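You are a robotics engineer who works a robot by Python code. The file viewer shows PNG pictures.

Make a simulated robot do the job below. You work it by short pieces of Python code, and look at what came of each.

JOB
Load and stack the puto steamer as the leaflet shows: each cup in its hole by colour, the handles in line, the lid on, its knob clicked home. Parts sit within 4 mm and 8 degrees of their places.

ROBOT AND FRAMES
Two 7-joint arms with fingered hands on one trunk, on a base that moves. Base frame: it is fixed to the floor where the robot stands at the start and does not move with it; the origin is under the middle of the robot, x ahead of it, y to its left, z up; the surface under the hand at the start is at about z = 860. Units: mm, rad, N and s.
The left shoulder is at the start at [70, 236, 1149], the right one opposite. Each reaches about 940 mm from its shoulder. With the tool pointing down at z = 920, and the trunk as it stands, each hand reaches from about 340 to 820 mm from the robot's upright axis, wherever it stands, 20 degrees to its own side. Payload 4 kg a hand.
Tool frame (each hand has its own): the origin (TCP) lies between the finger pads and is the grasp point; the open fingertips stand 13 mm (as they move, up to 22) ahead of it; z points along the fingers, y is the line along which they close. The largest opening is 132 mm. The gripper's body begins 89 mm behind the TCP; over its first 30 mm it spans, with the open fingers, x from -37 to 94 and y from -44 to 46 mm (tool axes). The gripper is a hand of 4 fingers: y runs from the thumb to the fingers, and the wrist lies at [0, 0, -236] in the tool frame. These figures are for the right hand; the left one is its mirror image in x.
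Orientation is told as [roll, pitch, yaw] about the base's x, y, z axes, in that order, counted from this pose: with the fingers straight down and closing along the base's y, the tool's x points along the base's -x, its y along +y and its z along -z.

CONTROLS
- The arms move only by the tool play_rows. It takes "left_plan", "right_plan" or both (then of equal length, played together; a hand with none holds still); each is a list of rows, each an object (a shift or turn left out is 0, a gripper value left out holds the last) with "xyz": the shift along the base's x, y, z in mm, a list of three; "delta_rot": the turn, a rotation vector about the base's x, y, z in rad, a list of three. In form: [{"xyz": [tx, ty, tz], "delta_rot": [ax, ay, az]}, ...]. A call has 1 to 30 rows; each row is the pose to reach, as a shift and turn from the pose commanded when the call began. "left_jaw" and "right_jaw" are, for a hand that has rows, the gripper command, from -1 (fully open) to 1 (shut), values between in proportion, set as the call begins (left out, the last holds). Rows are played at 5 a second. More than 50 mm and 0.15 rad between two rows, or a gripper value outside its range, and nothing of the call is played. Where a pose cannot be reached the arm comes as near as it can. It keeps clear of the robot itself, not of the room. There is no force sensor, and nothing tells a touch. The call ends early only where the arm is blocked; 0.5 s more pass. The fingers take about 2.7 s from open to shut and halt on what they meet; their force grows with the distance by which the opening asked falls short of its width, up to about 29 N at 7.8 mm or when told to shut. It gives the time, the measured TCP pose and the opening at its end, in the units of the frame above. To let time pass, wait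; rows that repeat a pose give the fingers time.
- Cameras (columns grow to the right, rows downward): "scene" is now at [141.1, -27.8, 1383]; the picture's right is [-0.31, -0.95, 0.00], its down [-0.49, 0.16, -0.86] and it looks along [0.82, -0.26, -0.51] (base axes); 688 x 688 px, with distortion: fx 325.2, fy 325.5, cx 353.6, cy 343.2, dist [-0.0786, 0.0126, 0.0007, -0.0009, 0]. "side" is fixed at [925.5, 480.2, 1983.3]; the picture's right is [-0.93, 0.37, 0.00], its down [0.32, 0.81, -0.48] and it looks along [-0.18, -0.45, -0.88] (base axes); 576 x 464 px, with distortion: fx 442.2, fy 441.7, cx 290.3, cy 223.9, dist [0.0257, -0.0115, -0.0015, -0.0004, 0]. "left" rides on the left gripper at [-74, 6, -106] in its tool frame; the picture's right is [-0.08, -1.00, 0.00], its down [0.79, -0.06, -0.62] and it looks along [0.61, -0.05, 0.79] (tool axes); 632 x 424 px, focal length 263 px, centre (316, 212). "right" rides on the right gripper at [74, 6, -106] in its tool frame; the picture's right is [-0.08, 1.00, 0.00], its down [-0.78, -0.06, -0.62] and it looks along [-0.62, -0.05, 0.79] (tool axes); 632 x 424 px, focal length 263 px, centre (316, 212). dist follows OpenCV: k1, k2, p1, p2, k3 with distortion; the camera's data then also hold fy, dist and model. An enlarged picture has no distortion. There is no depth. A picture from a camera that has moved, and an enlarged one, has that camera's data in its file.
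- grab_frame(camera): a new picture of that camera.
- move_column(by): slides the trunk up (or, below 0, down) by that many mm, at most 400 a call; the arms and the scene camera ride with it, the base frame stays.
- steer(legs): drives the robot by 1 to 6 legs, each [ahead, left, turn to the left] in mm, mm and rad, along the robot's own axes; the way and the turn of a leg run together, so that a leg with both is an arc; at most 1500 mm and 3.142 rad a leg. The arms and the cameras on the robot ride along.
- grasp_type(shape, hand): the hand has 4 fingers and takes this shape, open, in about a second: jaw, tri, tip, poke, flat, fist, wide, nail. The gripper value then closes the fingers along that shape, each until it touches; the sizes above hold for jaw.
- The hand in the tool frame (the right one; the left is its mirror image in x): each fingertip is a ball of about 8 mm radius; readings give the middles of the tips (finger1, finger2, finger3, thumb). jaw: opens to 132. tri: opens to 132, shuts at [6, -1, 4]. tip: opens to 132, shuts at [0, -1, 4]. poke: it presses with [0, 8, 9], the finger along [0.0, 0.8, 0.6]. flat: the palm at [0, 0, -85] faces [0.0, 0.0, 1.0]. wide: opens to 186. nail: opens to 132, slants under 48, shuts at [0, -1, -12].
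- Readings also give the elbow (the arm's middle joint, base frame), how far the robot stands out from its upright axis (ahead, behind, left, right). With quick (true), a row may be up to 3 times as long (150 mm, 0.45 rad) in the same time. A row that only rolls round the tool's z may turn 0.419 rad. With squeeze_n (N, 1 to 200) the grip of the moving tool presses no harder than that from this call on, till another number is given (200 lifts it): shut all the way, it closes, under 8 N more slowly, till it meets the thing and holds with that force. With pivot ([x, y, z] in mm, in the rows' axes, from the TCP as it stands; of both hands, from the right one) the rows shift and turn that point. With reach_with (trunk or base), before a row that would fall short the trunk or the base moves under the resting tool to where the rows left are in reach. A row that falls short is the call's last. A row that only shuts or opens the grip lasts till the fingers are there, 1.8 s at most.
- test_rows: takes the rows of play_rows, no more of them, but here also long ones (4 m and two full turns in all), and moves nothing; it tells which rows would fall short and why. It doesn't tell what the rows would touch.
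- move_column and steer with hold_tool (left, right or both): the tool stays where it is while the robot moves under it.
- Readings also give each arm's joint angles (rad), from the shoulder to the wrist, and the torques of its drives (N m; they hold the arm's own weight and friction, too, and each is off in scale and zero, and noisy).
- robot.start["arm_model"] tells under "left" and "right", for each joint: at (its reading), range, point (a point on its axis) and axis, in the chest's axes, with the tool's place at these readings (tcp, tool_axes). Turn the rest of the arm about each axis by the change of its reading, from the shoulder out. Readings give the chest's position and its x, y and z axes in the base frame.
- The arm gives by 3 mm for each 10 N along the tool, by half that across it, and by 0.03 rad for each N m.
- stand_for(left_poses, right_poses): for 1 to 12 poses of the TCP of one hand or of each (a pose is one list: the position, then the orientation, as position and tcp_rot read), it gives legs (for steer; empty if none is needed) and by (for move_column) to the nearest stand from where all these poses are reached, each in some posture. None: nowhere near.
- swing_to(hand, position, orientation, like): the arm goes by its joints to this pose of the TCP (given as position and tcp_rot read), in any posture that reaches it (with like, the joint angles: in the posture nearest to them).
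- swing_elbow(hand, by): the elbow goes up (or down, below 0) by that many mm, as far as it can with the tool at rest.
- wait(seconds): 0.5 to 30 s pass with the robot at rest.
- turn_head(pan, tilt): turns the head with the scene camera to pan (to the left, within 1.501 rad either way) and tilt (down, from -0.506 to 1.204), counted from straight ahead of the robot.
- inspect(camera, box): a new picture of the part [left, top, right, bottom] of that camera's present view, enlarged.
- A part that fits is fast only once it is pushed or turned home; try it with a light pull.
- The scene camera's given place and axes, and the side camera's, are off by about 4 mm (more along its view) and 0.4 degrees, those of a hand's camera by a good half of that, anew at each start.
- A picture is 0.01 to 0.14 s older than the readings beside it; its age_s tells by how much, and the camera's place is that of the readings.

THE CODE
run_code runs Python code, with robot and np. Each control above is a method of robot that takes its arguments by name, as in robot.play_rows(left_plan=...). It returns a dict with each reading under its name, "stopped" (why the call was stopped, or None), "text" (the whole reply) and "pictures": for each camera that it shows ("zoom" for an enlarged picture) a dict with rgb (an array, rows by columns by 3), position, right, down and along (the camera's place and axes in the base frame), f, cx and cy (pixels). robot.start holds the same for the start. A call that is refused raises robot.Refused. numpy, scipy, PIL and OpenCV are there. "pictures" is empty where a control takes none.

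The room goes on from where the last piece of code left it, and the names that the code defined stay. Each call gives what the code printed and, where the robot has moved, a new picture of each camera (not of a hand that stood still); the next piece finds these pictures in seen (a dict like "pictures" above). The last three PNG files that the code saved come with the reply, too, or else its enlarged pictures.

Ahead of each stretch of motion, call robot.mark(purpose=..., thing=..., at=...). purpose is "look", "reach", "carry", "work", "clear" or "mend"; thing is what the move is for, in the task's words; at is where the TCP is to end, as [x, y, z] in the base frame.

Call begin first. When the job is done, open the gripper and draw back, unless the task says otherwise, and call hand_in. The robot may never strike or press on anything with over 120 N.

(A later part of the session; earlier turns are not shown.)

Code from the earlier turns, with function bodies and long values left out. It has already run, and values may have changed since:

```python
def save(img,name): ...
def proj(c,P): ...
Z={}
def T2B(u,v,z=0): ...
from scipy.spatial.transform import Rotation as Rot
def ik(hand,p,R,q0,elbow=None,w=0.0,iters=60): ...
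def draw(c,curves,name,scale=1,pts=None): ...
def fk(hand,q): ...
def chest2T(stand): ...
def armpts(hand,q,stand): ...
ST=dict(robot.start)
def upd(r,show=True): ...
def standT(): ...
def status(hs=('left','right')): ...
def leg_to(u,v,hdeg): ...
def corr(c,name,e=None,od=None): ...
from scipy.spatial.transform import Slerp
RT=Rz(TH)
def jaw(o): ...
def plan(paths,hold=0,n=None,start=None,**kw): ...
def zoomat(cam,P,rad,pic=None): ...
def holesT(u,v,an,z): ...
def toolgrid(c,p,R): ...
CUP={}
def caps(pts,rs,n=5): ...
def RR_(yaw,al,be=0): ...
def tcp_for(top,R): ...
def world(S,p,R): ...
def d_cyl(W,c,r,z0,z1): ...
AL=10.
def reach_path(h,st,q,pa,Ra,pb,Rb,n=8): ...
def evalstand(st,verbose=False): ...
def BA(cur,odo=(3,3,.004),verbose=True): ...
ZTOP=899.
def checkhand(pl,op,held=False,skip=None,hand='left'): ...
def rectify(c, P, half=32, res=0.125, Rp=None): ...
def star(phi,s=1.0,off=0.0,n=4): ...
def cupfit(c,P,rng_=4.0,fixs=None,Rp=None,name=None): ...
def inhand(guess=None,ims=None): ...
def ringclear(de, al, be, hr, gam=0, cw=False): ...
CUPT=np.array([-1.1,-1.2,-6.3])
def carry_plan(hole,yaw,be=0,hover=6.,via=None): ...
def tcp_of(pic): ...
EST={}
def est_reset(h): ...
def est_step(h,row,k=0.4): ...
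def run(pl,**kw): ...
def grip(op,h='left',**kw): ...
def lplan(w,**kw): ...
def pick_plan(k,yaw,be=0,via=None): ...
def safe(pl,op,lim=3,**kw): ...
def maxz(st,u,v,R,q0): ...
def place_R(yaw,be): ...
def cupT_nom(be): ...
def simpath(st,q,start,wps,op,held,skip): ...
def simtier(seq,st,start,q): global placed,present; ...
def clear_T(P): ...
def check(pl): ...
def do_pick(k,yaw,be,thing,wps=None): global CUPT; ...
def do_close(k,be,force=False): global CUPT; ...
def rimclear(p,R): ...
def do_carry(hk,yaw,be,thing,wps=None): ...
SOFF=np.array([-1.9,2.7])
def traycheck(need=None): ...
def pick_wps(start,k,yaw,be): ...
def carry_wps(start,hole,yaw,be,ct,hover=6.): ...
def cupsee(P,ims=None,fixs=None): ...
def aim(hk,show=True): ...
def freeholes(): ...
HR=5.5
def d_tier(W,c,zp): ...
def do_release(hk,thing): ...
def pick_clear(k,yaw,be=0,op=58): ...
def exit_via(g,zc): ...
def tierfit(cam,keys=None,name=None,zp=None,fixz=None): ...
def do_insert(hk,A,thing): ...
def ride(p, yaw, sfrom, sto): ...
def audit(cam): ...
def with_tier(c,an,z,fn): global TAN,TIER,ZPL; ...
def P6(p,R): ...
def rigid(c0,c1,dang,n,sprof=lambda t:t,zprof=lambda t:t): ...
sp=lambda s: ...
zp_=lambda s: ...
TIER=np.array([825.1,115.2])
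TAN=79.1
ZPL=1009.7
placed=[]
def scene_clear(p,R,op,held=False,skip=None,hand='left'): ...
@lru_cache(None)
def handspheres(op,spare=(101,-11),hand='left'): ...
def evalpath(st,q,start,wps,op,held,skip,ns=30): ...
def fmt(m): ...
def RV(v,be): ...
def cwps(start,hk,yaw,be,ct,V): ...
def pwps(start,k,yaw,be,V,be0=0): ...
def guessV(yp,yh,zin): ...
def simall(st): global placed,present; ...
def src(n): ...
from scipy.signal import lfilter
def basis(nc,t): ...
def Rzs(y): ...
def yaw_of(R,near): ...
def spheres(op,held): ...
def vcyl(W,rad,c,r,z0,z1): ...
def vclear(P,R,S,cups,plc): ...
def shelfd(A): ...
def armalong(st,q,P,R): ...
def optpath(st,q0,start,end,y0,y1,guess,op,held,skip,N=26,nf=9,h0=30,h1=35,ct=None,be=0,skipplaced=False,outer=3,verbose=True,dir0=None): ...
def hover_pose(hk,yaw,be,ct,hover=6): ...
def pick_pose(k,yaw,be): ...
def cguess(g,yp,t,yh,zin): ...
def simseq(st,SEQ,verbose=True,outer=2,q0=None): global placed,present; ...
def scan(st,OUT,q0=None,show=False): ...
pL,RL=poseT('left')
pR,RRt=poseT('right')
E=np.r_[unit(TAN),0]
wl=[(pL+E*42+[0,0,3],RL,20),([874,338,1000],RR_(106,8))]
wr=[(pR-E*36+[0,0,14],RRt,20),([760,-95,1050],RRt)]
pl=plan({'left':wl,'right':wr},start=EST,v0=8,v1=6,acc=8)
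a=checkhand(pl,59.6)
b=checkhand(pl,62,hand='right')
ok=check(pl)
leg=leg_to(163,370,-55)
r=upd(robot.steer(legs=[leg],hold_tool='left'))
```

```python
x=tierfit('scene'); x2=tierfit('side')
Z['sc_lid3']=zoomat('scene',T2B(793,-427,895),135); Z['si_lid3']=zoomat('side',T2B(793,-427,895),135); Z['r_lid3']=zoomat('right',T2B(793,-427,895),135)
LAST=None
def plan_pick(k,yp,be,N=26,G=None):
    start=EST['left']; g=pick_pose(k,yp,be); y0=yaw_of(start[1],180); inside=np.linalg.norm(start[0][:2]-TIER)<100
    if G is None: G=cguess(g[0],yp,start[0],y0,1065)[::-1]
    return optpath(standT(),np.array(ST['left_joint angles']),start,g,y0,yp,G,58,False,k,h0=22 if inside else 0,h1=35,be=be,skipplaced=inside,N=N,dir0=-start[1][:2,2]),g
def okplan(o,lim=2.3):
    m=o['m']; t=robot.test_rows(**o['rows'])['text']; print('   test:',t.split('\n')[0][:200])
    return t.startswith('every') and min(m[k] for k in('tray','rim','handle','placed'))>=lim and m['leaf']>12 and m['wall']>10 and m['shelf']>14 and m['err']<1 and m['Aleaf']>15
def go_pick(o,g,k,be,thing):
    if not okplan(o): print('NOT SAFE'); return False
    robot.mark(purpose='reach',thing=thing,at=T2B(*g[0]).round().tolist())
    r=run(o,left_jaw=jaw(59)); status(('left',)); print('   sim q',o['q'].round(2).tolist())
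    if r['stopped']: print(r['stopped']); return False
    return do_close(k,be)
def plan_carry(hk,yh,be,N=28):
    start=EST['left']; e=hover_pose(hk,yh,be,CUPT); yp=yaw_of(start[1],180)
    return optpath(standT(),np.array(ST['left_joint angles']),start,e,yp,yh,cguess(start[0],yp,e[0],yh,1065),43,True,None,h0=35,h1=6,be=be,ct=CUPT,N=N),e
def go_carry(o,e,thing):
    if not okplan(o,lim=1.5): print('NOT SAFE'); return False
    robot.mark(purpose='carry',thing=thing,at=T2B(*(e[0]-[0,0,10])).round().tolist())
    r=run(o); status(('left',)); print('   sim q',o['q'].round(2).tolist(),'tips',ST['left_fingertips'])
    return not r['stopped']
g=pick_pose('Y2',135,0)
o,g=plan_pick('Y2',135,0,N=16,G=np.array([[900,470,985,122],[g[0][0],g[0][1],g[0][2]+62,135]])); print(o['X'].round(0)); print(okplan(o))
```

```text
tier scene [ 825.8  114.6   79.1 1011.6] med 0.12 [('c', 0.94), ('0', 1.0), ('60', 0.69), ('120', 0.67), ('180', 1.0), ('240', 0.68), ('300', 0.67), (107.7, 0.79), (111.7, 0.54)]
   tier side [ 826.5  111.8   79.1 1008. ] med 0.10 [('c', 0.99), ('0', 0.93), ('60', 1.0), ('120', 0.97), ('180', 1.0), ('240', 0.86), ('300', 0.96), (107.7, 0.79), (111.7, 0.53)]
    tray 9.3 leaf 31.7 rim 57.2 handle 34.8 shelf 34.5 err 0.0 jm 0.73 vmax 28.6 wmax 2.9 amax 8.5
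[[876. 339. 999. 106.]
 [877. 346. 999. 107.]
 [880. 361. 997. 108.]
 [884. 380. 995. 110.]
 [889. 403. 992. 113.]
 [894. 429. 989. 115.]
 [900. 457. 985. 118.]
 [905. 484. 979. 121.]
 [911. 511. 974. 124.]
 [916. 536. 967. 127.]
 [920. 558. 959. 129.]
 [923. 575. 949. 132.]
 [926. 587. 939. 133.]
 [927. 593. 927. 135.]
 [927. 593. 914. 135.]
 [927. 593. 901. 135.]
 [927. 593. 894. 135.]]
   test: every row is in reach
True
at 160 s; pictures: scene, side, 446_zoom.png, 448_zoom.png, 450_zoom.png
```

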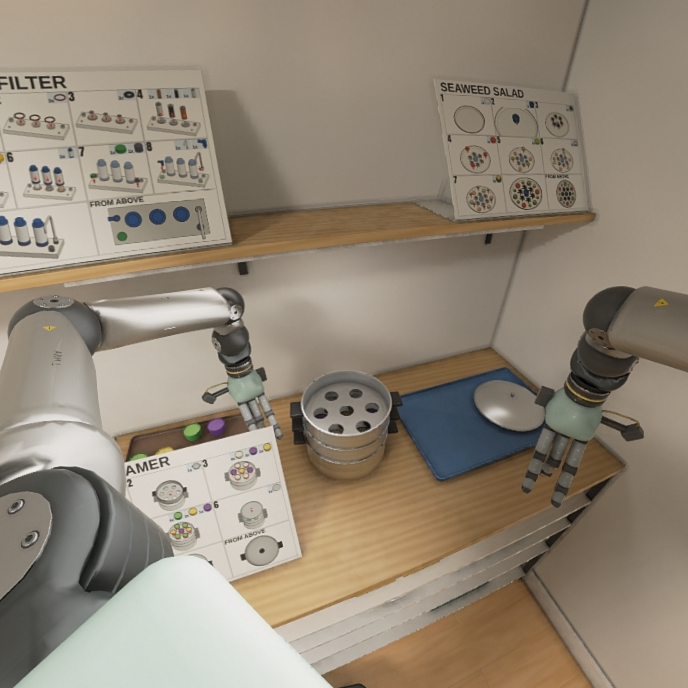

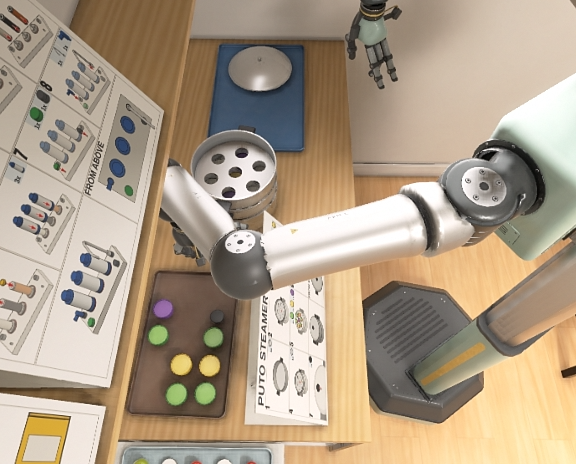

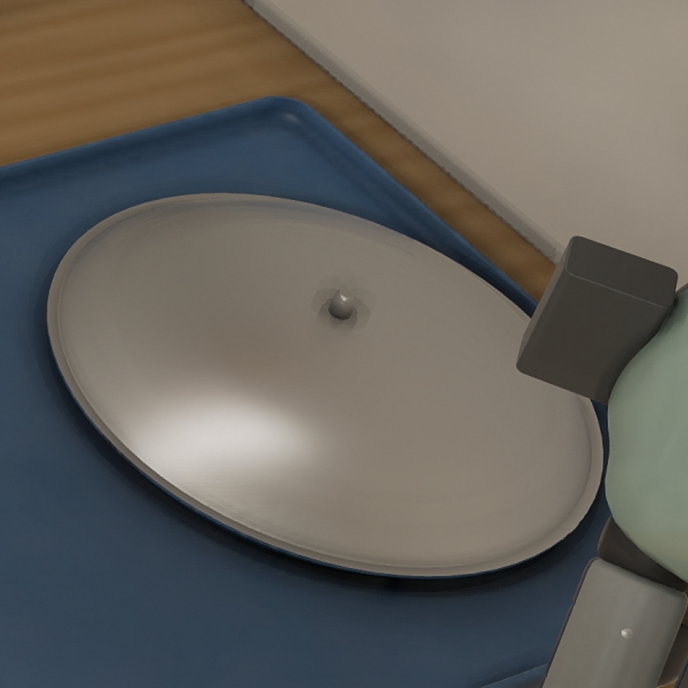

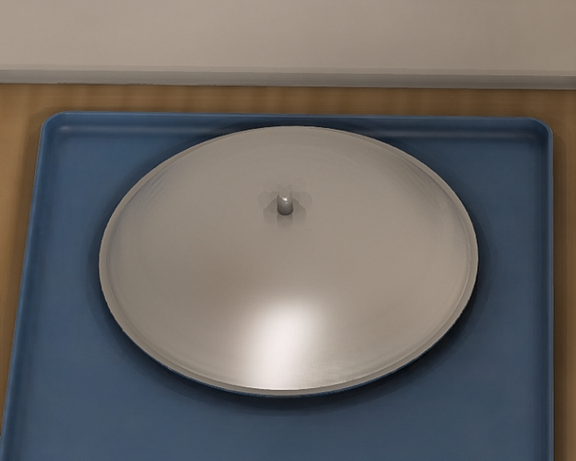

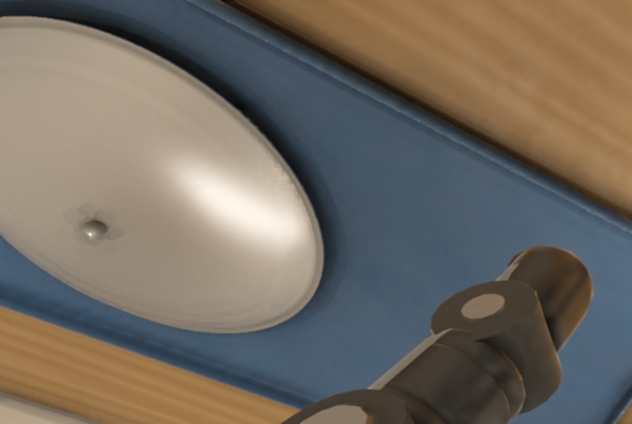

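```python
o,g=plan_pick('Y2',135,0,N=18,G=np.array([[900,470,985,122],[g[0][0],g[0][1],g[0][2]+62,135]]))
ok=go_pick(o,g,'Y2',0,'yellow cup'); print(ok)
if ok:
    o,e=plan_carry('180',TAN,0); print(o['X'].round(0)); print(okplan(o,1.5))
```

```text
tray 9.3 leaf 31.6 rim 57.2 handle 34.8 shelf 34.5 err 0.0 jm 0.73 vmax 25.5 wmax 2.6 amax 7.4
   test: every row is in reach
t 164.2 stand u 162 v 365 h -55.4 chest 1404
  left [928.1 591.2 893.6] rpyT [ 10.    0.2 134.9] open 59.6 q [1.26, 1.48, -2.19, 0.93, -0.76, 0.65, -0.17] elb [ 711.  603. 1369.] leaf 172 shelf 136 wall 123
   sim q [1.26, 1.44, -2.28, 0.87, -0.69, 0.72, -0.12]
  cup [927.  595.5 899.1] s 1.004 q 0.92 off in tool [-2.8 -1.6 -0.1]
  OFF
False
at 164 s; pictures: scene, left, side, 456_zoom.png
```

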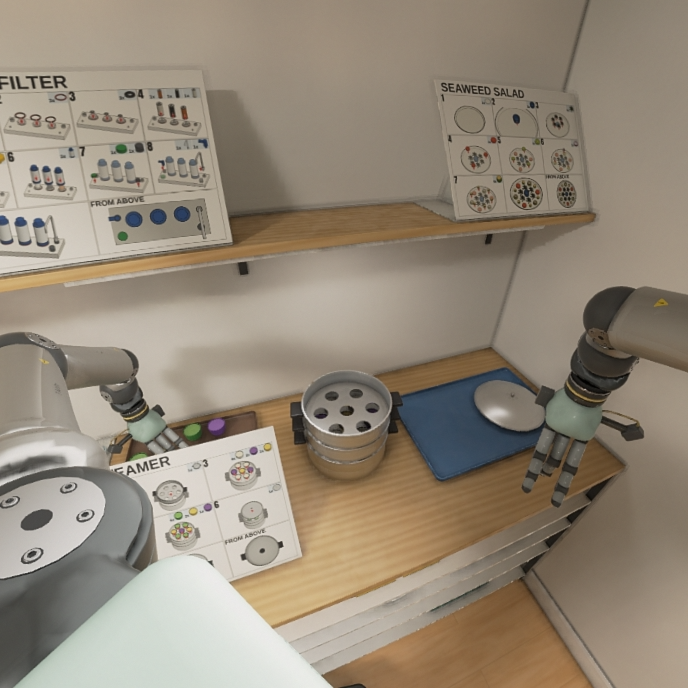

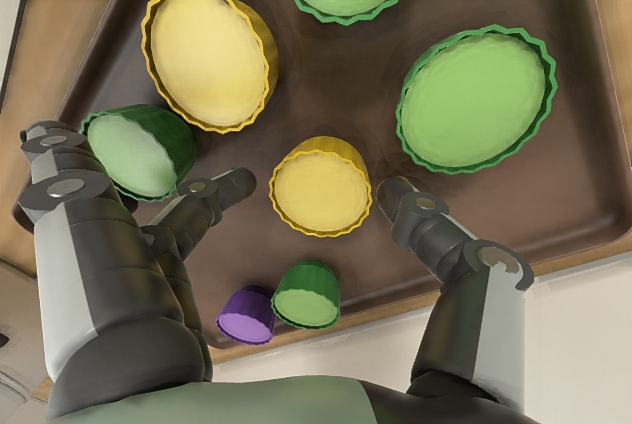

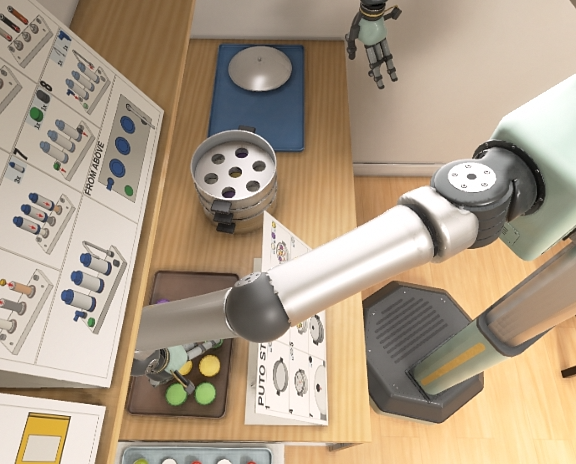

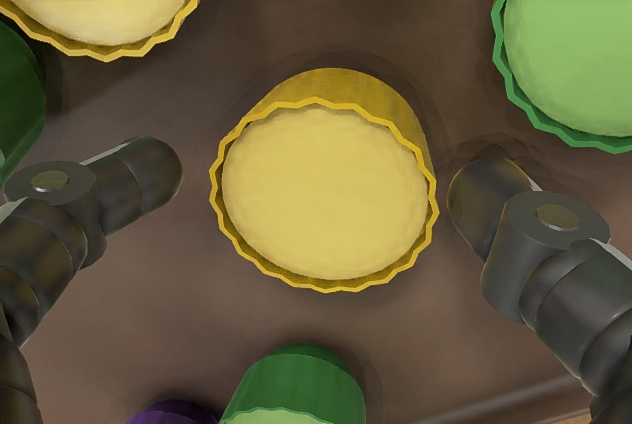

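```python
pic=robot.grab_frame(camera='left')['pictures']['left']; c=corr(pic,'left')
for k in ('Y2','G3','Y3','G2','G1','P1'):
    P,s,q=cupfit(c,[*CUP[k],ZTOP],fixs=1.002); print(k,(P[:2]-CUP[k]),'q %.2f'%q)
Q,s,q,(pt,Rt)=cupsee([*CUP['Y2'],ZTOP]); e=Rt.T@(Q-pt)-cupT_nom(0); d=Rt@e; d[2]=0; print(d,EST['left'][0],pt)
row={'xyz':(RT@d).round(2).tolist()}
r=upd(robot.play_rows(left_plan=[row])); est_step('left',row)
ok=do_close('Y2',0); print(ok)
if ok:
    o,e=plan_carry('180',TAN,0); print(o['X'].round(0)); print(okplan(o,1.5))
```

```text
Y2 [-1.1  1.9] q 0.85
G3 [-1.1  1.7] q 0.86
Y3 [-1.   1.8] q 0.69
G2 [-1.   1.4] q 0.42
G1 [-0.   0.6] q 0.40
P1 [ 0.5 -0.4] q 0.28
[-0.8  3.1  0. ] [927.4 592.1 893.7] [927.  591.5 893.7]
  cup [926.4 595.2 898.5] s 0.992 q 0.90 off in tool [ 0.5  0.4 -0. ]
  closed 42.9 [[-22.9, 94.7, -5.9], [-0.5, 28.9, 5.2], [23.4, 96.7, -6.3], [-0.9, -30.9, 3.4]] cup in tool [ 0.9 -0.7 -5.6] s 0.995 q 0.87
True
    tray 2.7 leaf 17.7 rim 9.1 handle 20.4 shelf 21.5 err 0.0 jm 0.52 vmax 37.3 wmax 6.3 amax 8.9
[[ 926.  595.  894.  135.]
 [ 926.  595.  898.  135.]
 [ 926.  596.  908.  135.]
 [ 926.  595.  920.  135.]
 [ 925.  593.  932.  135.]
 [ 923.  586.  943.  136.]
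 [ 919.  571.  954.  137.]
 [ 912.  549.  964.  138.]
 [ 903.  521.  974.  139.]
 [ 893.  490.  984.  140.]
 [ 882.  458.  994.  141.]
 [ 870.  425. 1004.  142.]
 [ 857.  391. 1015.  142.]
 [ 843.  359. 1025.  142.]
 [ 828.  329. 1037.  141.]
 [ 811.  304. 1049.  140.]
 [ 796.  281. 1061.  137.]
 [ 782.  260. 1074.  134.]
 [ 772.  239. 1085.  129.]
 [ 765.  218. 1093.  123.]
 [ 762.  195. 1096.  117.]
 [ 763.  169. 1093.  111.]
 [ 766.  143. 1087.  105.]
 [ 772.  119. 1080.   99.]
 [ 781.   96. 1074.   93.]
 [ 791.   77. 1066.   88.]
 [ 801.   63. 1056.   83.]
 [ 809.   54. 1048.   80.]
 [ 812.   51. 1044.   79.]]
   test: every row is in reach
True
at 166 s; pictures: scene, left, side, 460_zoom.png, 463_zoom.png, 466_zoom.png
```

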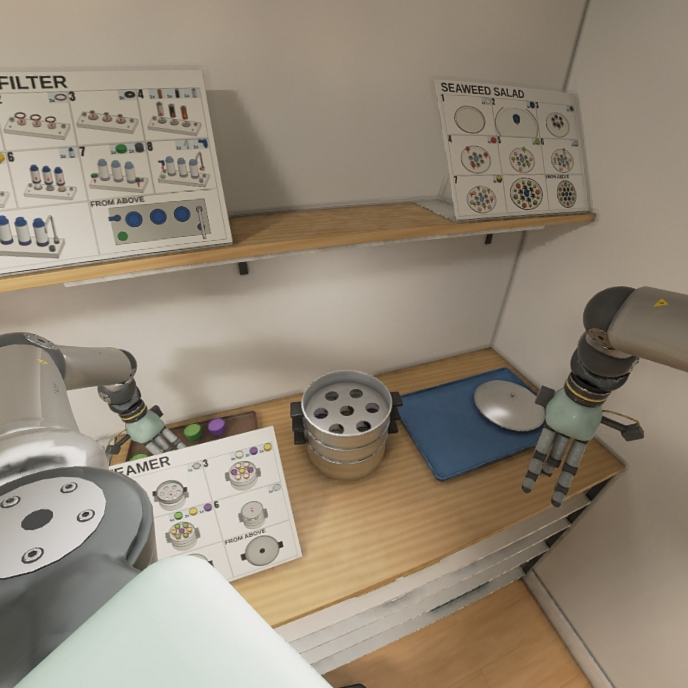

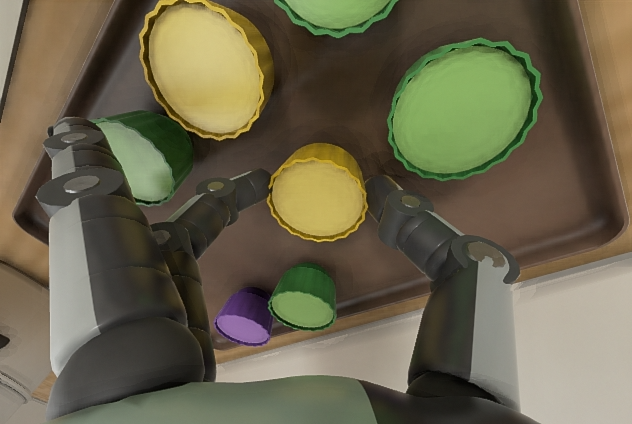

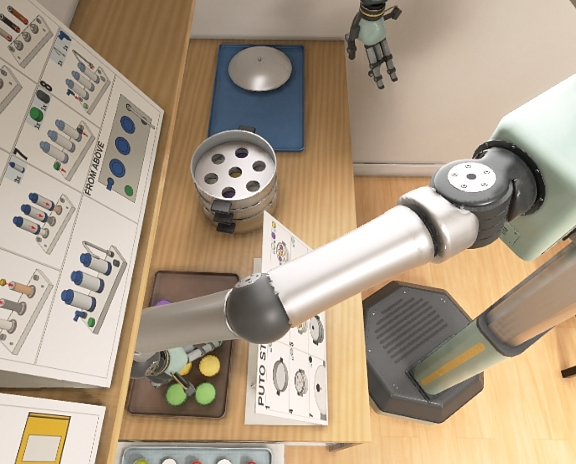

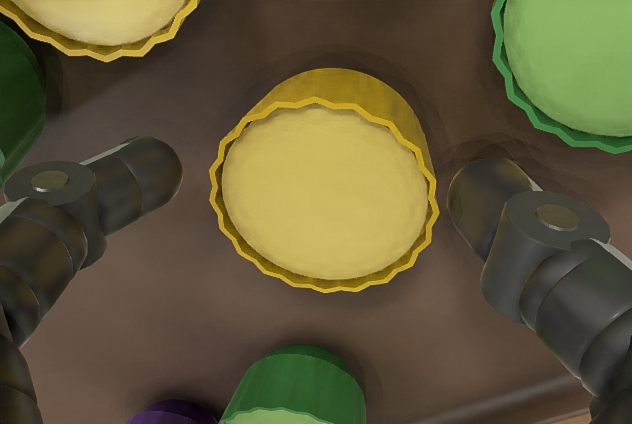

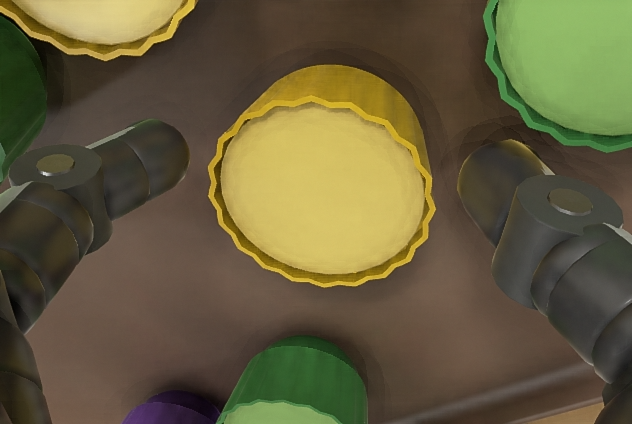

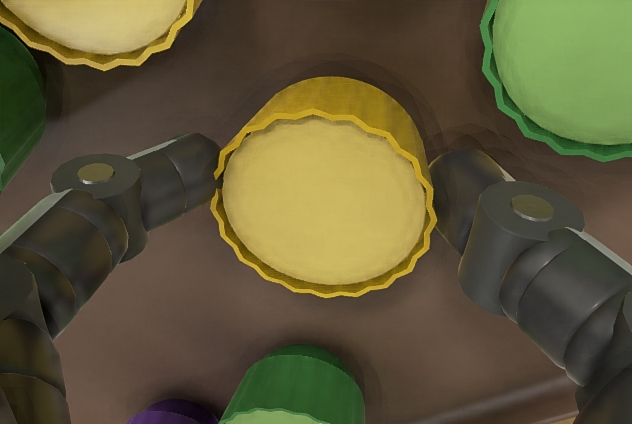

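```python
for cam,nm in (('scene','o1.png'),('side','o2.png')):
    zp=zoomat(cam,T2B(700,320,1050),130); c=corr(zp,cam)
    draw(c,[proj(c,np.array([T2B(*p) for p in [(586,295,862),(738,295,1132),(738,722,1132)]]))],nm)
```

```text
at 166 s; pictures: o1.png, o2.png
```

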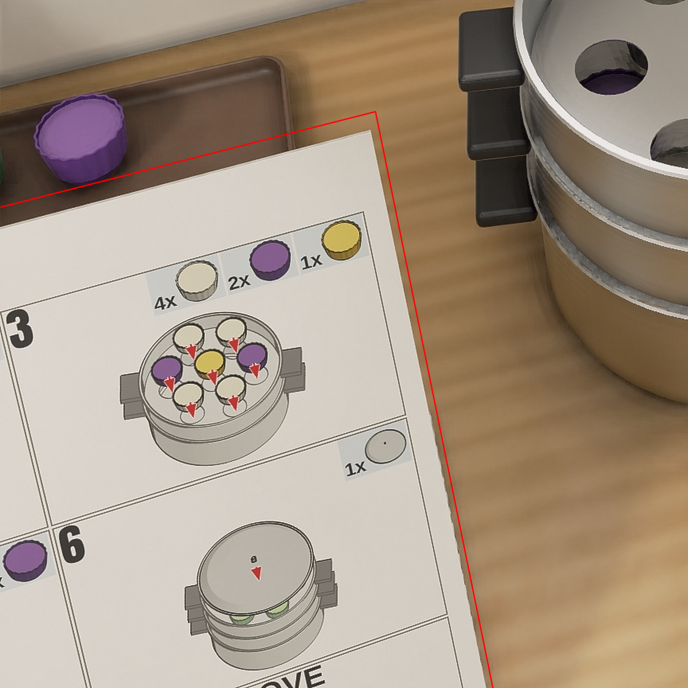

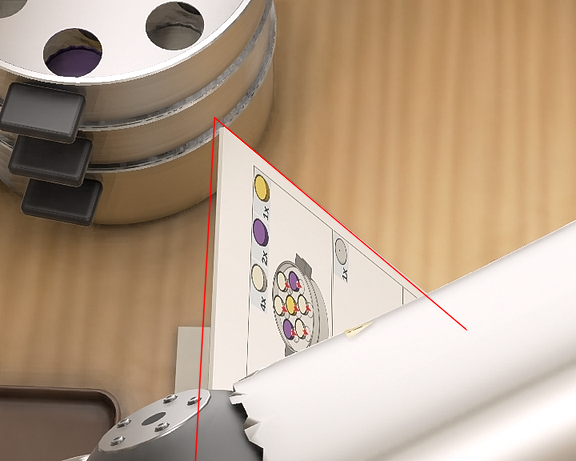

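```python
dsh=np.array([-0.8,1.6])
for k in CUP: CUP[k]=CUP[k]+dsh
SOFF=SOFF+dsh
ok=go_carry(o,e,'yellow cup'); BE=0
if ok: A=aim('180'); print(A)
```

```text
test: every row is in reach
t 172.8 stand u 162 v 365 h -55.4 chest 1404
  left [ 811.    50.  1043.6] rpyT [11.9  0.1 79. ] open 42.9 q [1.73, 0.52, -2.26, 0.9, -1.24, 0.67, -0.41] elb [ 702.  270. 1433.] leaf 292 shelf 84 wall 220
   sim q [1.63, 0.47, -2.13, 0.7, -1.38, 0.62, -0.58] tips [[-22.8, 94.0, -4.8], [-0.5, 28.9, 5.2], [22.4, 90.1, -1.4], [-0.9, -30.9, 3.4]]
  cup [ 811.9   48.7 1048.8] in tool [ 1.6 -0.5 -4.9] s 0.990 q 0.61
   tier left [ 824.8  115.8   79.2 1010.4] med 0.13 [('c', 0.65), ('120', 0.76), ('180', 0.43), ('240', 0.86), (107.7, 0.21), (111.7, 0.34)]
  correction [1.6 2.2] dz -8.8 clear rim/plate/cups [[3.9, 5.5, 99.0], [4.2, 5.1, 99.0], [9.5, 4.2, 99.0]]
(np.True_, array([1.6, 2.2]), np.float64(-8.841275899144193))
at 173 s; pictures: scene, left, side, o1.png
```

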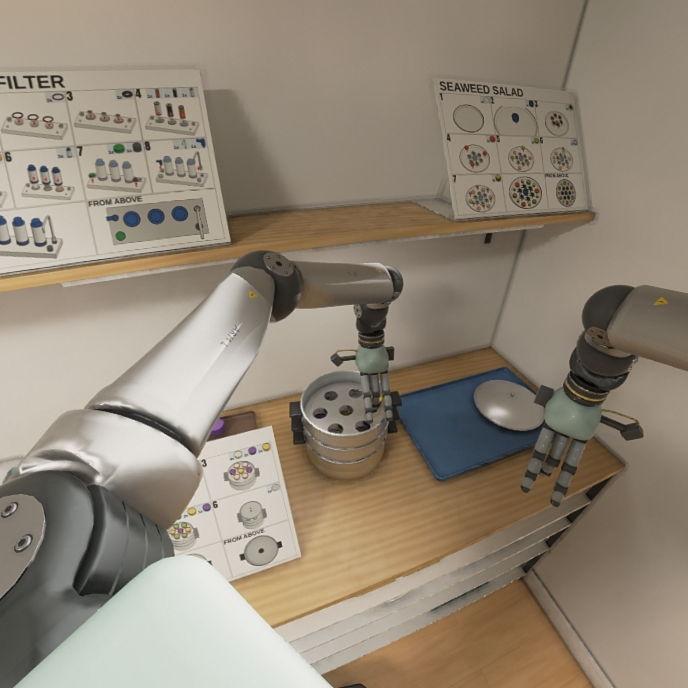

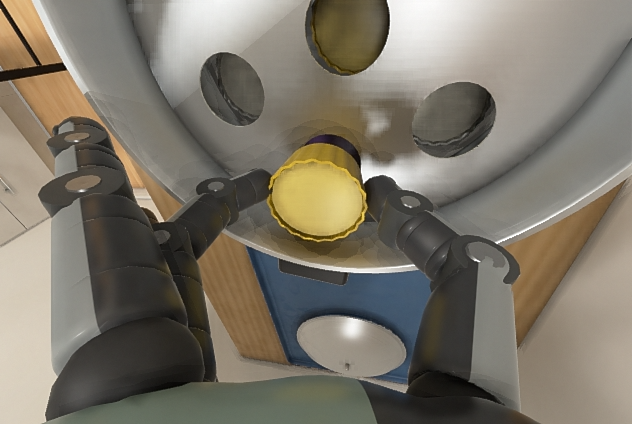

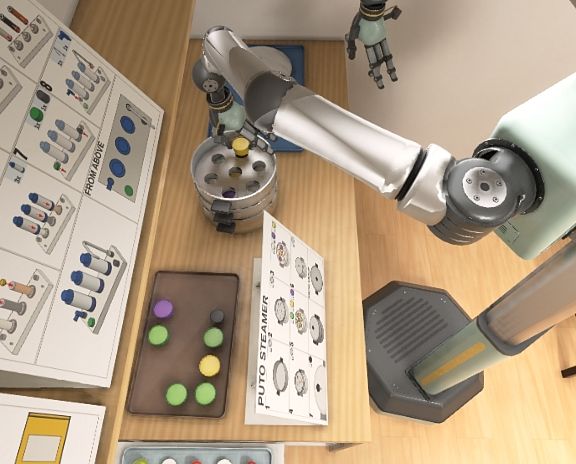

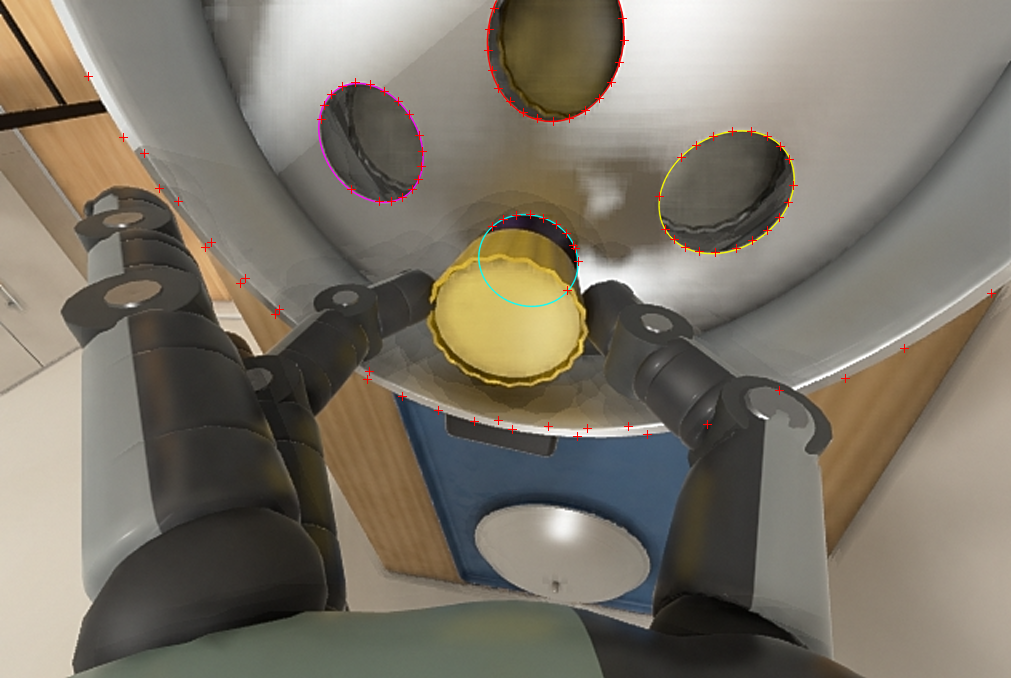

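```python
Z['l_lid4']=zoomat('left',T2B(793,-427,895),110)
ok=do_insert('180',A,'yellow cup'); print(ok); traycheck()
if ok:
    o,g=plan_pick('G3',135,0,N=28); print(o['X'].round(0)); print(okplan(o))
save(Z['l_lid4']['rgb'],'o2.png'); save(robot.grab_frame(camera='left')['pictures']['left']['rgb'],'o1.png')
```

```text
t 173.9 stand u 162 v 365 h -55.4 chest 1404
  left [ 814.    51.5 1034.5] rpyT [11.9  0.1 79. ] open 42.9 q [1.71, 0.51, -2.26, 0.88, -1.23, 0.67, -0.41] elb [ 702.  269. 1427.] leaf 285 shelf 90 wall 217
  cup [ 816.3   51.2 1037.5] in tool [ 1.3 -0.4 -5.4] s 0.999 q 0.62
   tier left [ 826.2  115.9   79.3 1008.1] med 0.17 [('c', 0.69), ('120', 0.78), ('240', 0.83), (107.7, 0.19), (111.7, 0.23)]
  correction [-1.3 -0.4] dz 0.1 clear rim/plate/cups [[3.8, 4.9, 99.0], [4.1, 4.6, 99.0], [9.4, 3.6, 99.0]]
   tier left [ 826.1  115.9   79.3 1008.3] med 0.17 [('c', 0.69), ('120', 0.72), ('240', 0.76), (107.7, 0.22), (111.7, 0.21)]
  seated: off [ 1.  -0.7] s 0.994 q 0.83 height off -0.6
True
  tray: all in place
    tray 12.8 leaf 17.9 rim 9.8 handle 16.8 shelf 21.6 err 0.0 jm 0.47 vmax 41.9 wmax 7.4 amax 10.7
[[ 814.   52. 1035.   79.]
 [ 815.   51. 1040.   79.]
 [ 817.   52. 1051.   80.]
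 [ 813.   57. 1062.   83.]
 [ 803.   70. 1069.   87.]
 [ 790.   89. 1074.   94.]
 [ 779.  113. 1079.  101.]
 [ 773.  141. 1083.  108.]
 [ 772.  172. 1085.  115.]
 [ 776.  204. 1081.  122.]
 [ 784.  237. 1072.  128.]
 [ 796.  271. 1059.  133.]
 [ 811.  307. 1047.  137.]
 [ 827.  343. 1036.  140.]
 [ 843.  381. 1026.  141.]
 [ 857.  418. 1016.  142.]
 [ 870.  456. 1007.  143.]
 [ 881.  493.  998.  142.]
 [ 891.  528.  990.  142.]
 [ 901.  561.  981.  141.]
 [ 909.  591.  972.  140.]
 [ 917.  618.  963.  139.]
 [ 922.  639.  954.  137.]
 [ 925.  652.  944.  136.]
 [ 927.  659.  933.  136.]
 [ 928.  661.  922.  135.]
 [ 928.  662.  909.  135.]
 [ 928.  662.  898.  135.]
 [ 928.  661.  894.  135.]]
   test: every row is in reach
True
at 175 s; pictures: scene, left, side, o2.png, o1.png
```

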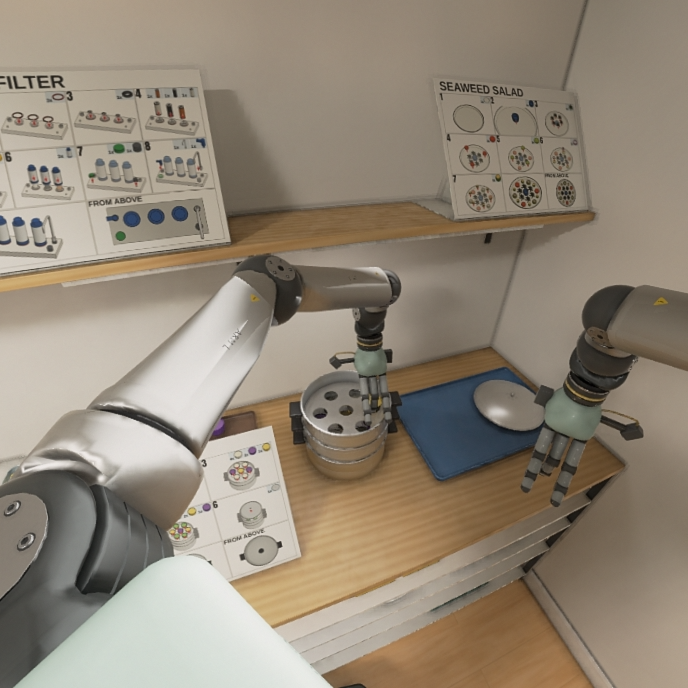

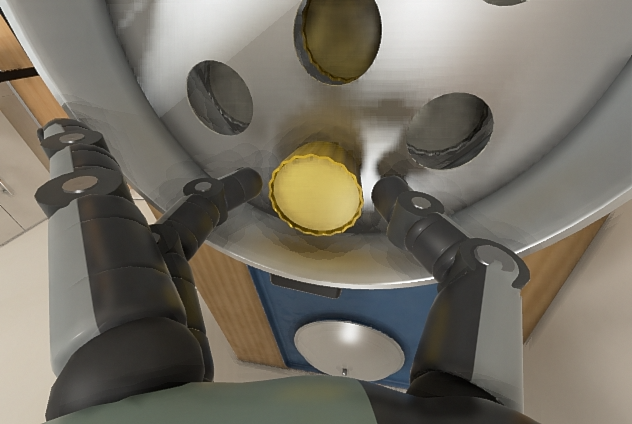

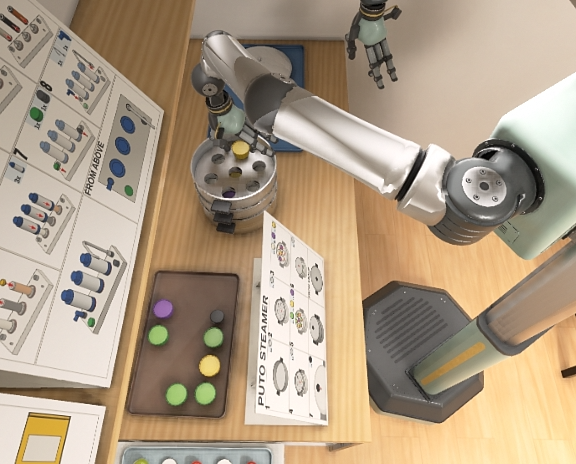

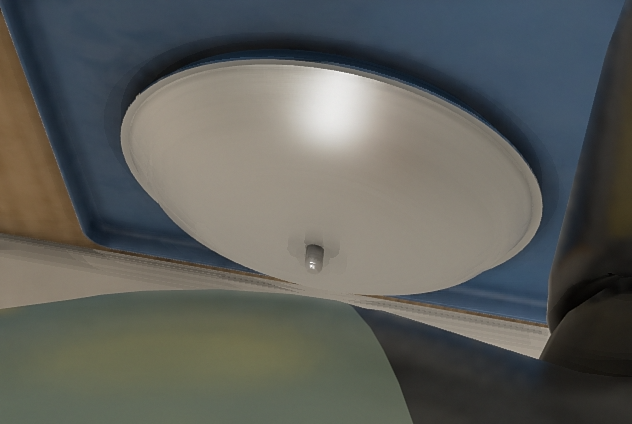

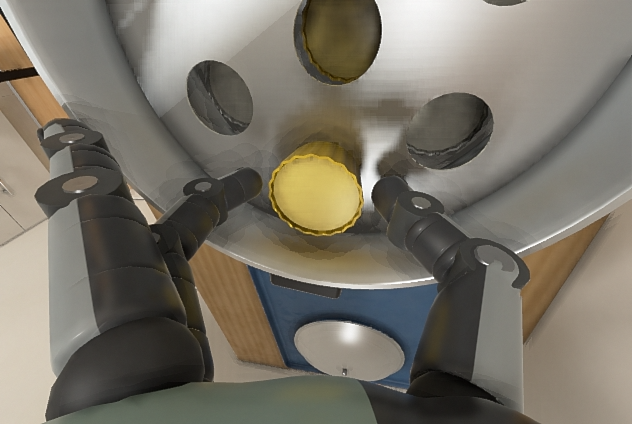

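```python
def ownclear(o,start,cyls,op=58):
    ps=[start]+o['poses']['left']; N=len(ps)-1; P=np.array([p for p,R in ps]); sl=Slerp(np.arange(N+1),Rot.from_matrix([R for p,R in ps])); tf=np.arange(N*4+1)/4
    Pf=np.stack([np.interp(tf,np.arange(N+1),P[:,k]) for k in range(3)],1); k=np.exp(-0.05/0.17); Pl=lfilter([1-k],[1,-k],Pf-Pf[0],axis=0)+Pf[0]; tl=lfilter([1-k],[1,-k],tf)
    S=spheres(op,False); W=np.einsum('nij,mj->nmi',sl(np.r_[tf,tl]).as_matrix(),S[:,:3])+np.vstack([Pf,Pl])[:,None]
    return [round(float(vcyl(W,S[:,3],c,24.5,0,z).min()),1) for c,z in cyls]
def cyc(k,yp,be,hk,yh,thing,N=28,Nc=28):
    global BE,A,o,e,g
    o,g=plan_pick(k,yp,be,N=N); oc=ownclear(o,EST['left'],[(placed[-1],ZPL+23.5),(CUP[k],ZTOP)]); print('   own',oc)
    if min(oc)<0.5: print('NOT SAFE own'); return False
    if not go_pick(o,g,k,be,thing): return False
    o,e=plan_carry(hk,yh,be,N=Nc); print(o['X'].round(0)[::2].tolist()); return okplan(o,1.5)
print(cyc('G3',135,0,'240',TAN+60,'green cup',N=29,Nc=30))
```

```text
tray 12.8 leaf 17.9 rim 9.8 handle 16.9 shelf 21.6 err 0.0 jm 0.47 vmax 40.6 wmax 7.0 amax 10.0
   own [3.3, 2.5]
   test: every row is in reach
t 182.2 stand u 162 v 365 h -55.4 chest 1404
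  left [927.4 662.1 894.9] rpyT [ 10.1  -0.3 135.1] open 58.3 q [1.12, 1.48, -2.28, 0.78, -0.56, 0.84, -0.12] elb [ 707.  607. 1359.] leaf 161 shelf 146 wall 121
   sim q [1.18, 1.44, -2.46, 0.75, -0.4, 0.9, 0.01]
  cup [929.4 661.6 898.8] s 0.998 q 0.64 off in tool [ 1.5  0.9 -0.2]
  closed 43.1 [[-23.4, 94.5, -6.0], [0.0, 28.2, 4.9], [23.7, 94.9, -5.4], [-0.3, -30.5, 3.3]] cup in tool [ 2.2 -0.8 -5.9] s 0.999 q 0.65
    tray 3.6 leaf 17.6 rim 8.3 handle 15.6 placed 5.5 shelf 14.0 err 0.0 jm 0.77 vmax 37.2 wmax 8.4 amax 9.8
[[928.0, 662.0, 894.0, 135.0], [928.0, 662.0, 907.0, 135.0], [927.0, 661.0, 929.0, 136.0], [923.0, 649.0, 951.0, 140.0], [912.0, 612.0, 971.0, 147.0], [895.0, 560.0, 992.0, 156.0], [876.0, 499.0, 1013.0, 164.0], [857.0, 432.0, 1033.0, 171.0], [836.0, 363.0, 1053.0, 176.0], [818.0, 296.0, 1072.0, 178.0], [809.0, 234.0, 1090.0, 178.0], [809.0, 183.0, 1082.0, 174.0], [816.0, 142.0, 1057.0, 169.0], [833.0, 103.0, 1051.0, 165.0], [857.0, 79.0, 1048.0, 151.0], [873.0, 73.0, 1044.0, 139.0]]
   test: every row is in reach
True
at 184 s; pictures: scene, left, side, 496_zoom.png, 499_zoom.png
```

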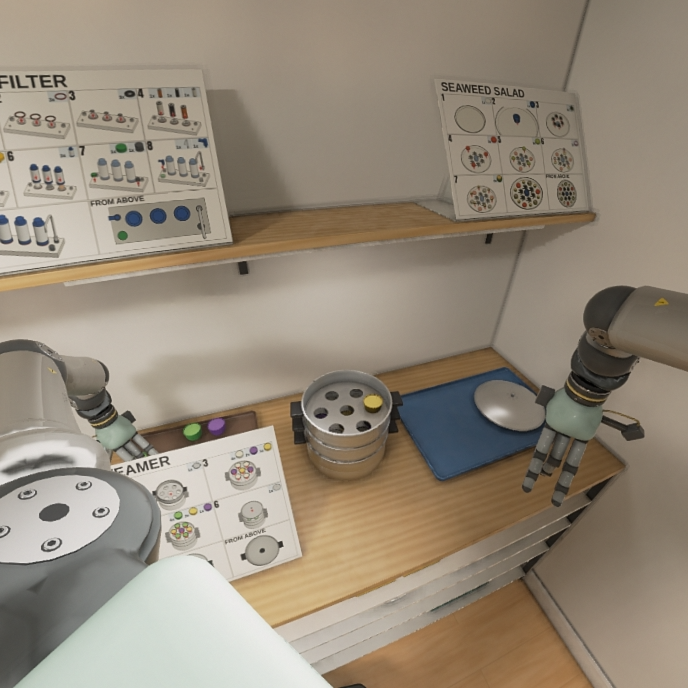

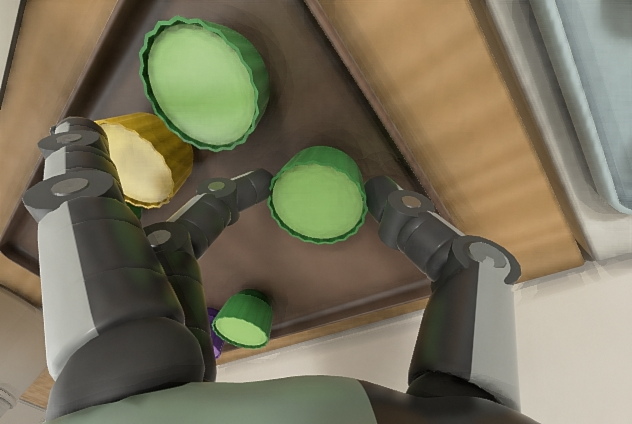

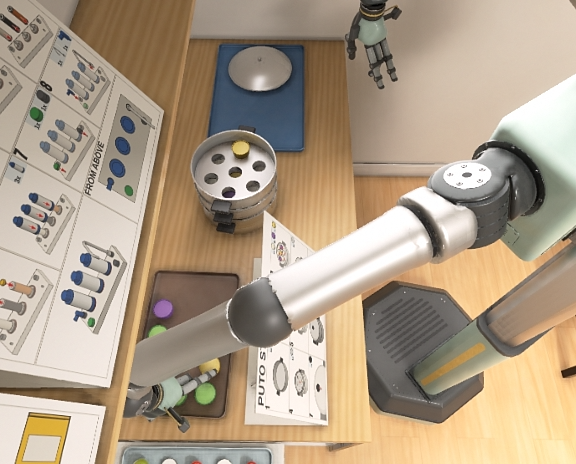

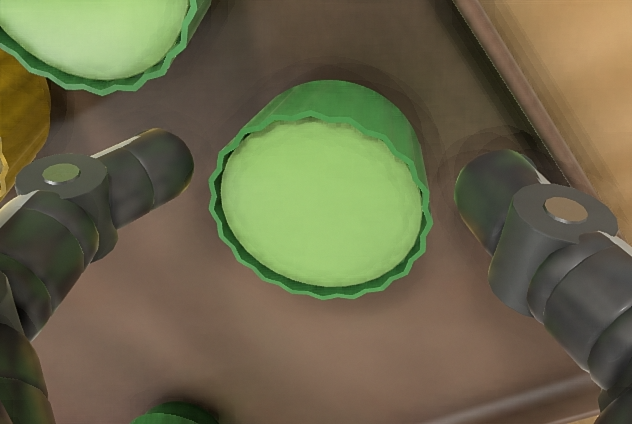

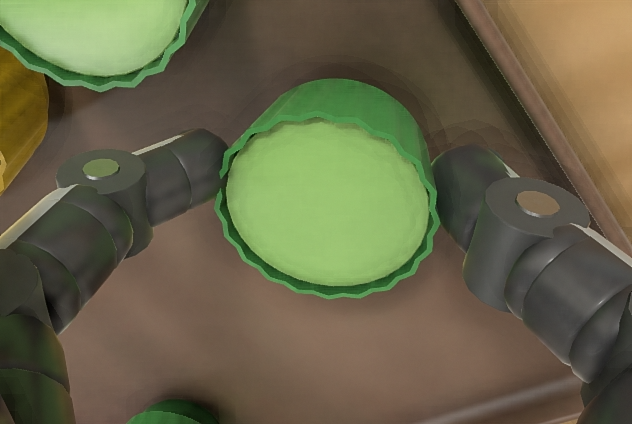

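```python
def shelf_sens(o,dzs=(-40,0,40,80)):
    st=standT(); Rc,tc_=chest2T(st); q=np.array(ST['left_joint angles']); out=[]
    for p,R in o['poses']['left']:
        q,ep,er=ik('left',Rc.T@(p-tc_),Rc.T@R,q,iters=8); el=fk('left',q)[2][3]; row=[]
        for dz in dzs:
            q2,_,_=ik('left',Rc.T@(p-tc_),Rc.T@R,q,elbow=el+[0,0,dz],w=0.1,iters=15); q2,ep,er=ik('left',Rc.T@(p-tc_),Rc.T@R,q2,iters=8)
            row.append(shelfd(armpts('left',q2,st)).min())
        out.append(row)
    out=np.array(out); print('   shelf for elbow',dzs,out.min(0).round(1),'at rows',out.argmin(0)); return out
S_=shelf_sens(o); print(S_[16:].round(0)); print(o['X'][-8:].round(0))
```

```text
shelf for elbow (-40, 0, 40, 80) [10.3 13.9 21.1 22.7] at rows [28 28 28 29]
[[20. 23. 27. 30.]
 [22. 23. 23. 23.]
 [17. 23. 26. 26.]
 [17. 23. 29. 29.]
 [17. 23. 29. 32.]
 [18. 25. 31. 35.]
 [22. 28. 34. 39.]
 [26. 32. 38. 41.]
 [24. 31. 36. 39.]
 [19. 26. 32. 35.]
 [12. 19. 27. 30.]
 [11. 16. 22. 26.]
 [10. 14. 21. 23.]
 [11. 15. 22. 23.]]
[[ 811.  162. 1069.  171.]
 [ 816.  142. 1057.  169.]
 [ 823.  121. 1052.  167.]
 [ 833.  103. 1051.  165.]
 [ 844.   88. 1050.  159.]
 [ 857.   79. 1048.  151.]
 [ 868.   74. 1045.  143.]
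 [ 873.   73. 1044.  139.]]
at 184 s; pictures: none, as the robot has not moved
```

```python
ok=go_carry(o,e,'green cup'); BE=0
if ok: A=aim('240'); print(A)
```

```text
test: every row is in reach
t 190.9 stand u 162 v 365 h -55.4 chest 1400
  left [ 873.    74.1 1045.2] rpyT [ 11.9   0.1 139.3] open 43.1 q [1.63, 0.77, -1.9, 0.95, -1.26, 0.38, 0.48] elb [ 736.  348. 1405.] leaf 262 shelf 52 wall 175
   sim q [1.69, 0.72, -2.12, 0.92, -1.13, 0.54, 0.53] tips [[-23.0, 88.6, -2.8], [0.0, 28.2, 4.9], [22.9, 90.6, -2.5], [-0.3, -30.5, 3.3]]
  cup [ 874.    74.3 1049.8] in tool [ 1.4  0.3 -5.7] s 1.028 q 0.38
   tier left [ 822.7  117.    79.1 1010.7] med 0.13 [('c', 0.68), ('240', 0.36), ('300', 0.93), (107.7, 0.17), (111.7, 0.26)]
  correction [-0.7  0.4] dz -9.6 clear rim/plate/cups [[4.2, 4.4, 8.2], [3.9, 4.1, 7.5], [8.9, 3.2, 5.0]]
(np.False_, array([-0.7,  0.4]), np.float64(-9.633321855055101))
at 191 s; pictures: scene, left, side, o1.png
```

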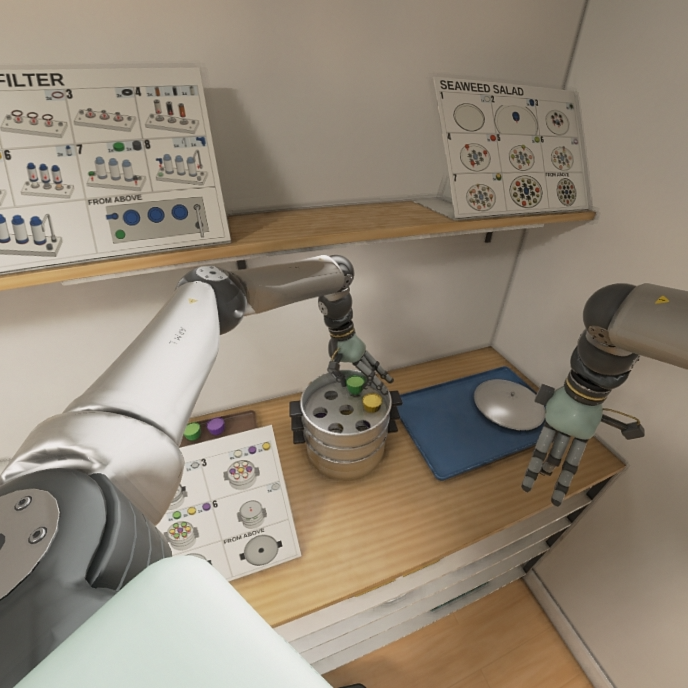

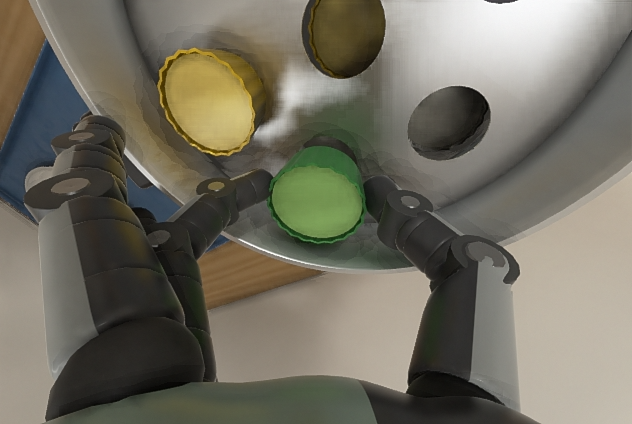

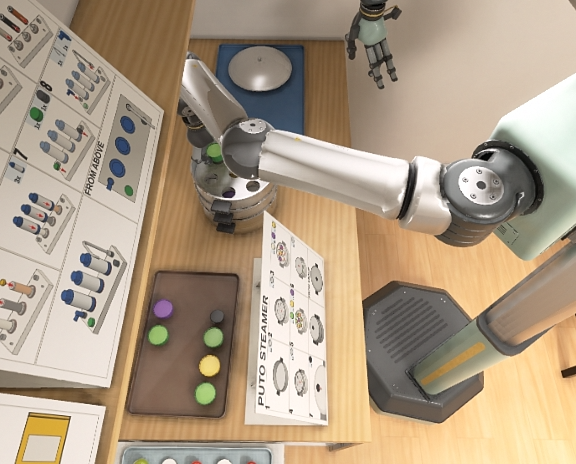

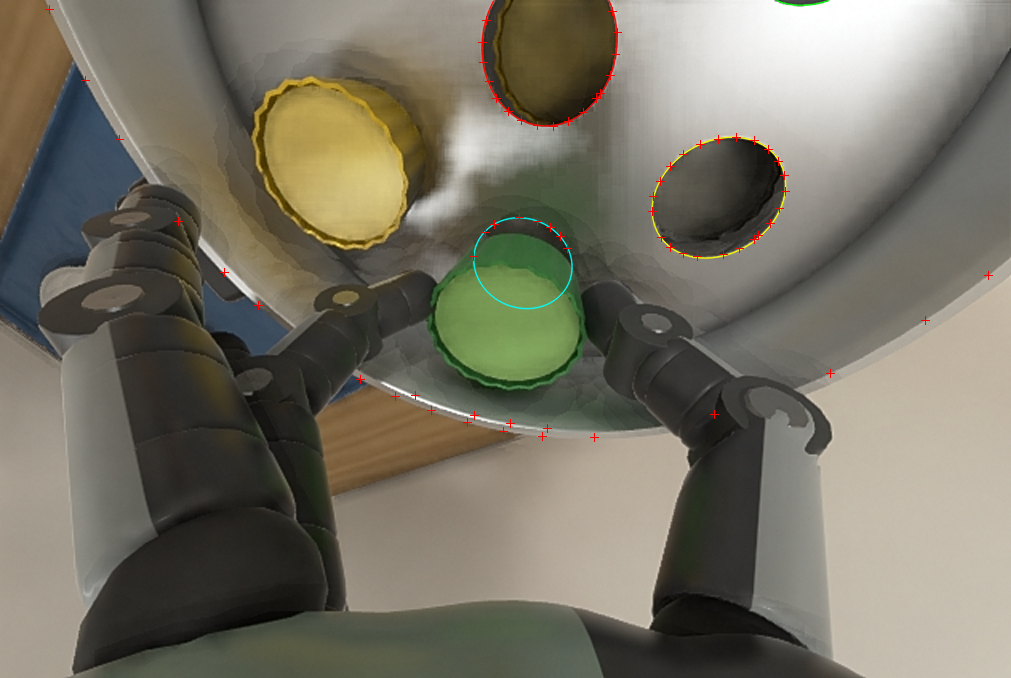

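```python
def aim(hk,show=True):
    pic=robot.grab_frame(camera='left')['pictures']['left']; pt,Rt=tcp_of(pic)
    Q,s,q,_=cupsee(pt+Rt@CUPT); ct=Rt.T@(Q-pt); print('  cup',Q,'in tool',ct,'s %.3f q %.2f'%(s,q))
    if q<0.5 or abs(s-1)>0.015:
        Q,s,q,_=cupsee(pt+Rt@CUPT,fixs=1.0,ims='o2.png' if show else None); ct=Rt.T@(Q-pt); print('  refit',Q,'in tool',ct,'s %.3f q %.2f'%(s,q))
    x=tierfit('left',zp=pic,name='o1.png' if show else None); hole=holesT(*x)[hk]
    foot=Q-33.5*(Rt@RR_(0,AL,BE).T@np.array([0,0,1.])); d=hole[:2]-foot[:2]
    dz=x[3]+24+HR-Q[2]; rc=rimclear(pt+np.r_[d,dz]+np.r_[TIER-x[:2],ZPL-x[3]],Rt); print('  correction',d,'dz %.1f'%dz,'clear rim/plate/cups',rc.round(1).tolist())
    ok=q>0.3 and abs(s-1)<0.025 and np.linalg.norm(ct-CUPT)<2.5 and np.linalg.norm(d)<6 and rc.min()>0.8 and np.linalg.norm(x[:2]-TIER)<3.8
    return ok,d,dz
A=aim('240'); print(A); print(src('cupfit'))
```

```text
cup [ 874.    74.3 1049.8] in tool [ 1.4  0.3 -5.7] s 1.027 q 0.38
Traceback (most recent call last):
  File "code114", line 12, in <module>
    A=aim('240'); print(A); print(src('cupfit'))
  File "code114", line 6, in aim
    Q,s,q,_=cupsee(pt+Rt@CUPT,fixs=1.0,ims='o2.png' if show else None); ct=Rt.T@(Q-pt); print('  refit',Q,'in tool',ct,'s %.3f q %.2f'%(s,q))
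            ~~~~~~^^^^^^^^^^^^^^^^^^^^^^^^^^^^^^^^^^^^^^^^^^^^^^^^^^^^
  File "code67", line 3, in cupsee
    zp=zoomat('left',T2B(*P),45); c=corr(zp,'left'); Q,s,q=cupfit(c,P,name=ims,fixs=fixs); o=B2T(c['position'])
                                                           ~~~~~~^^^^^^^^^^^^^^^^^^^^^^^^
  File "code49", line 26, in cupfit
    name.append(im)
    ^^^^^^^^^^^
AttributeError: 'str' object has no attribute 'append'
at 191 s; pictures: 510_zoom.png, 512_zoom.png
```

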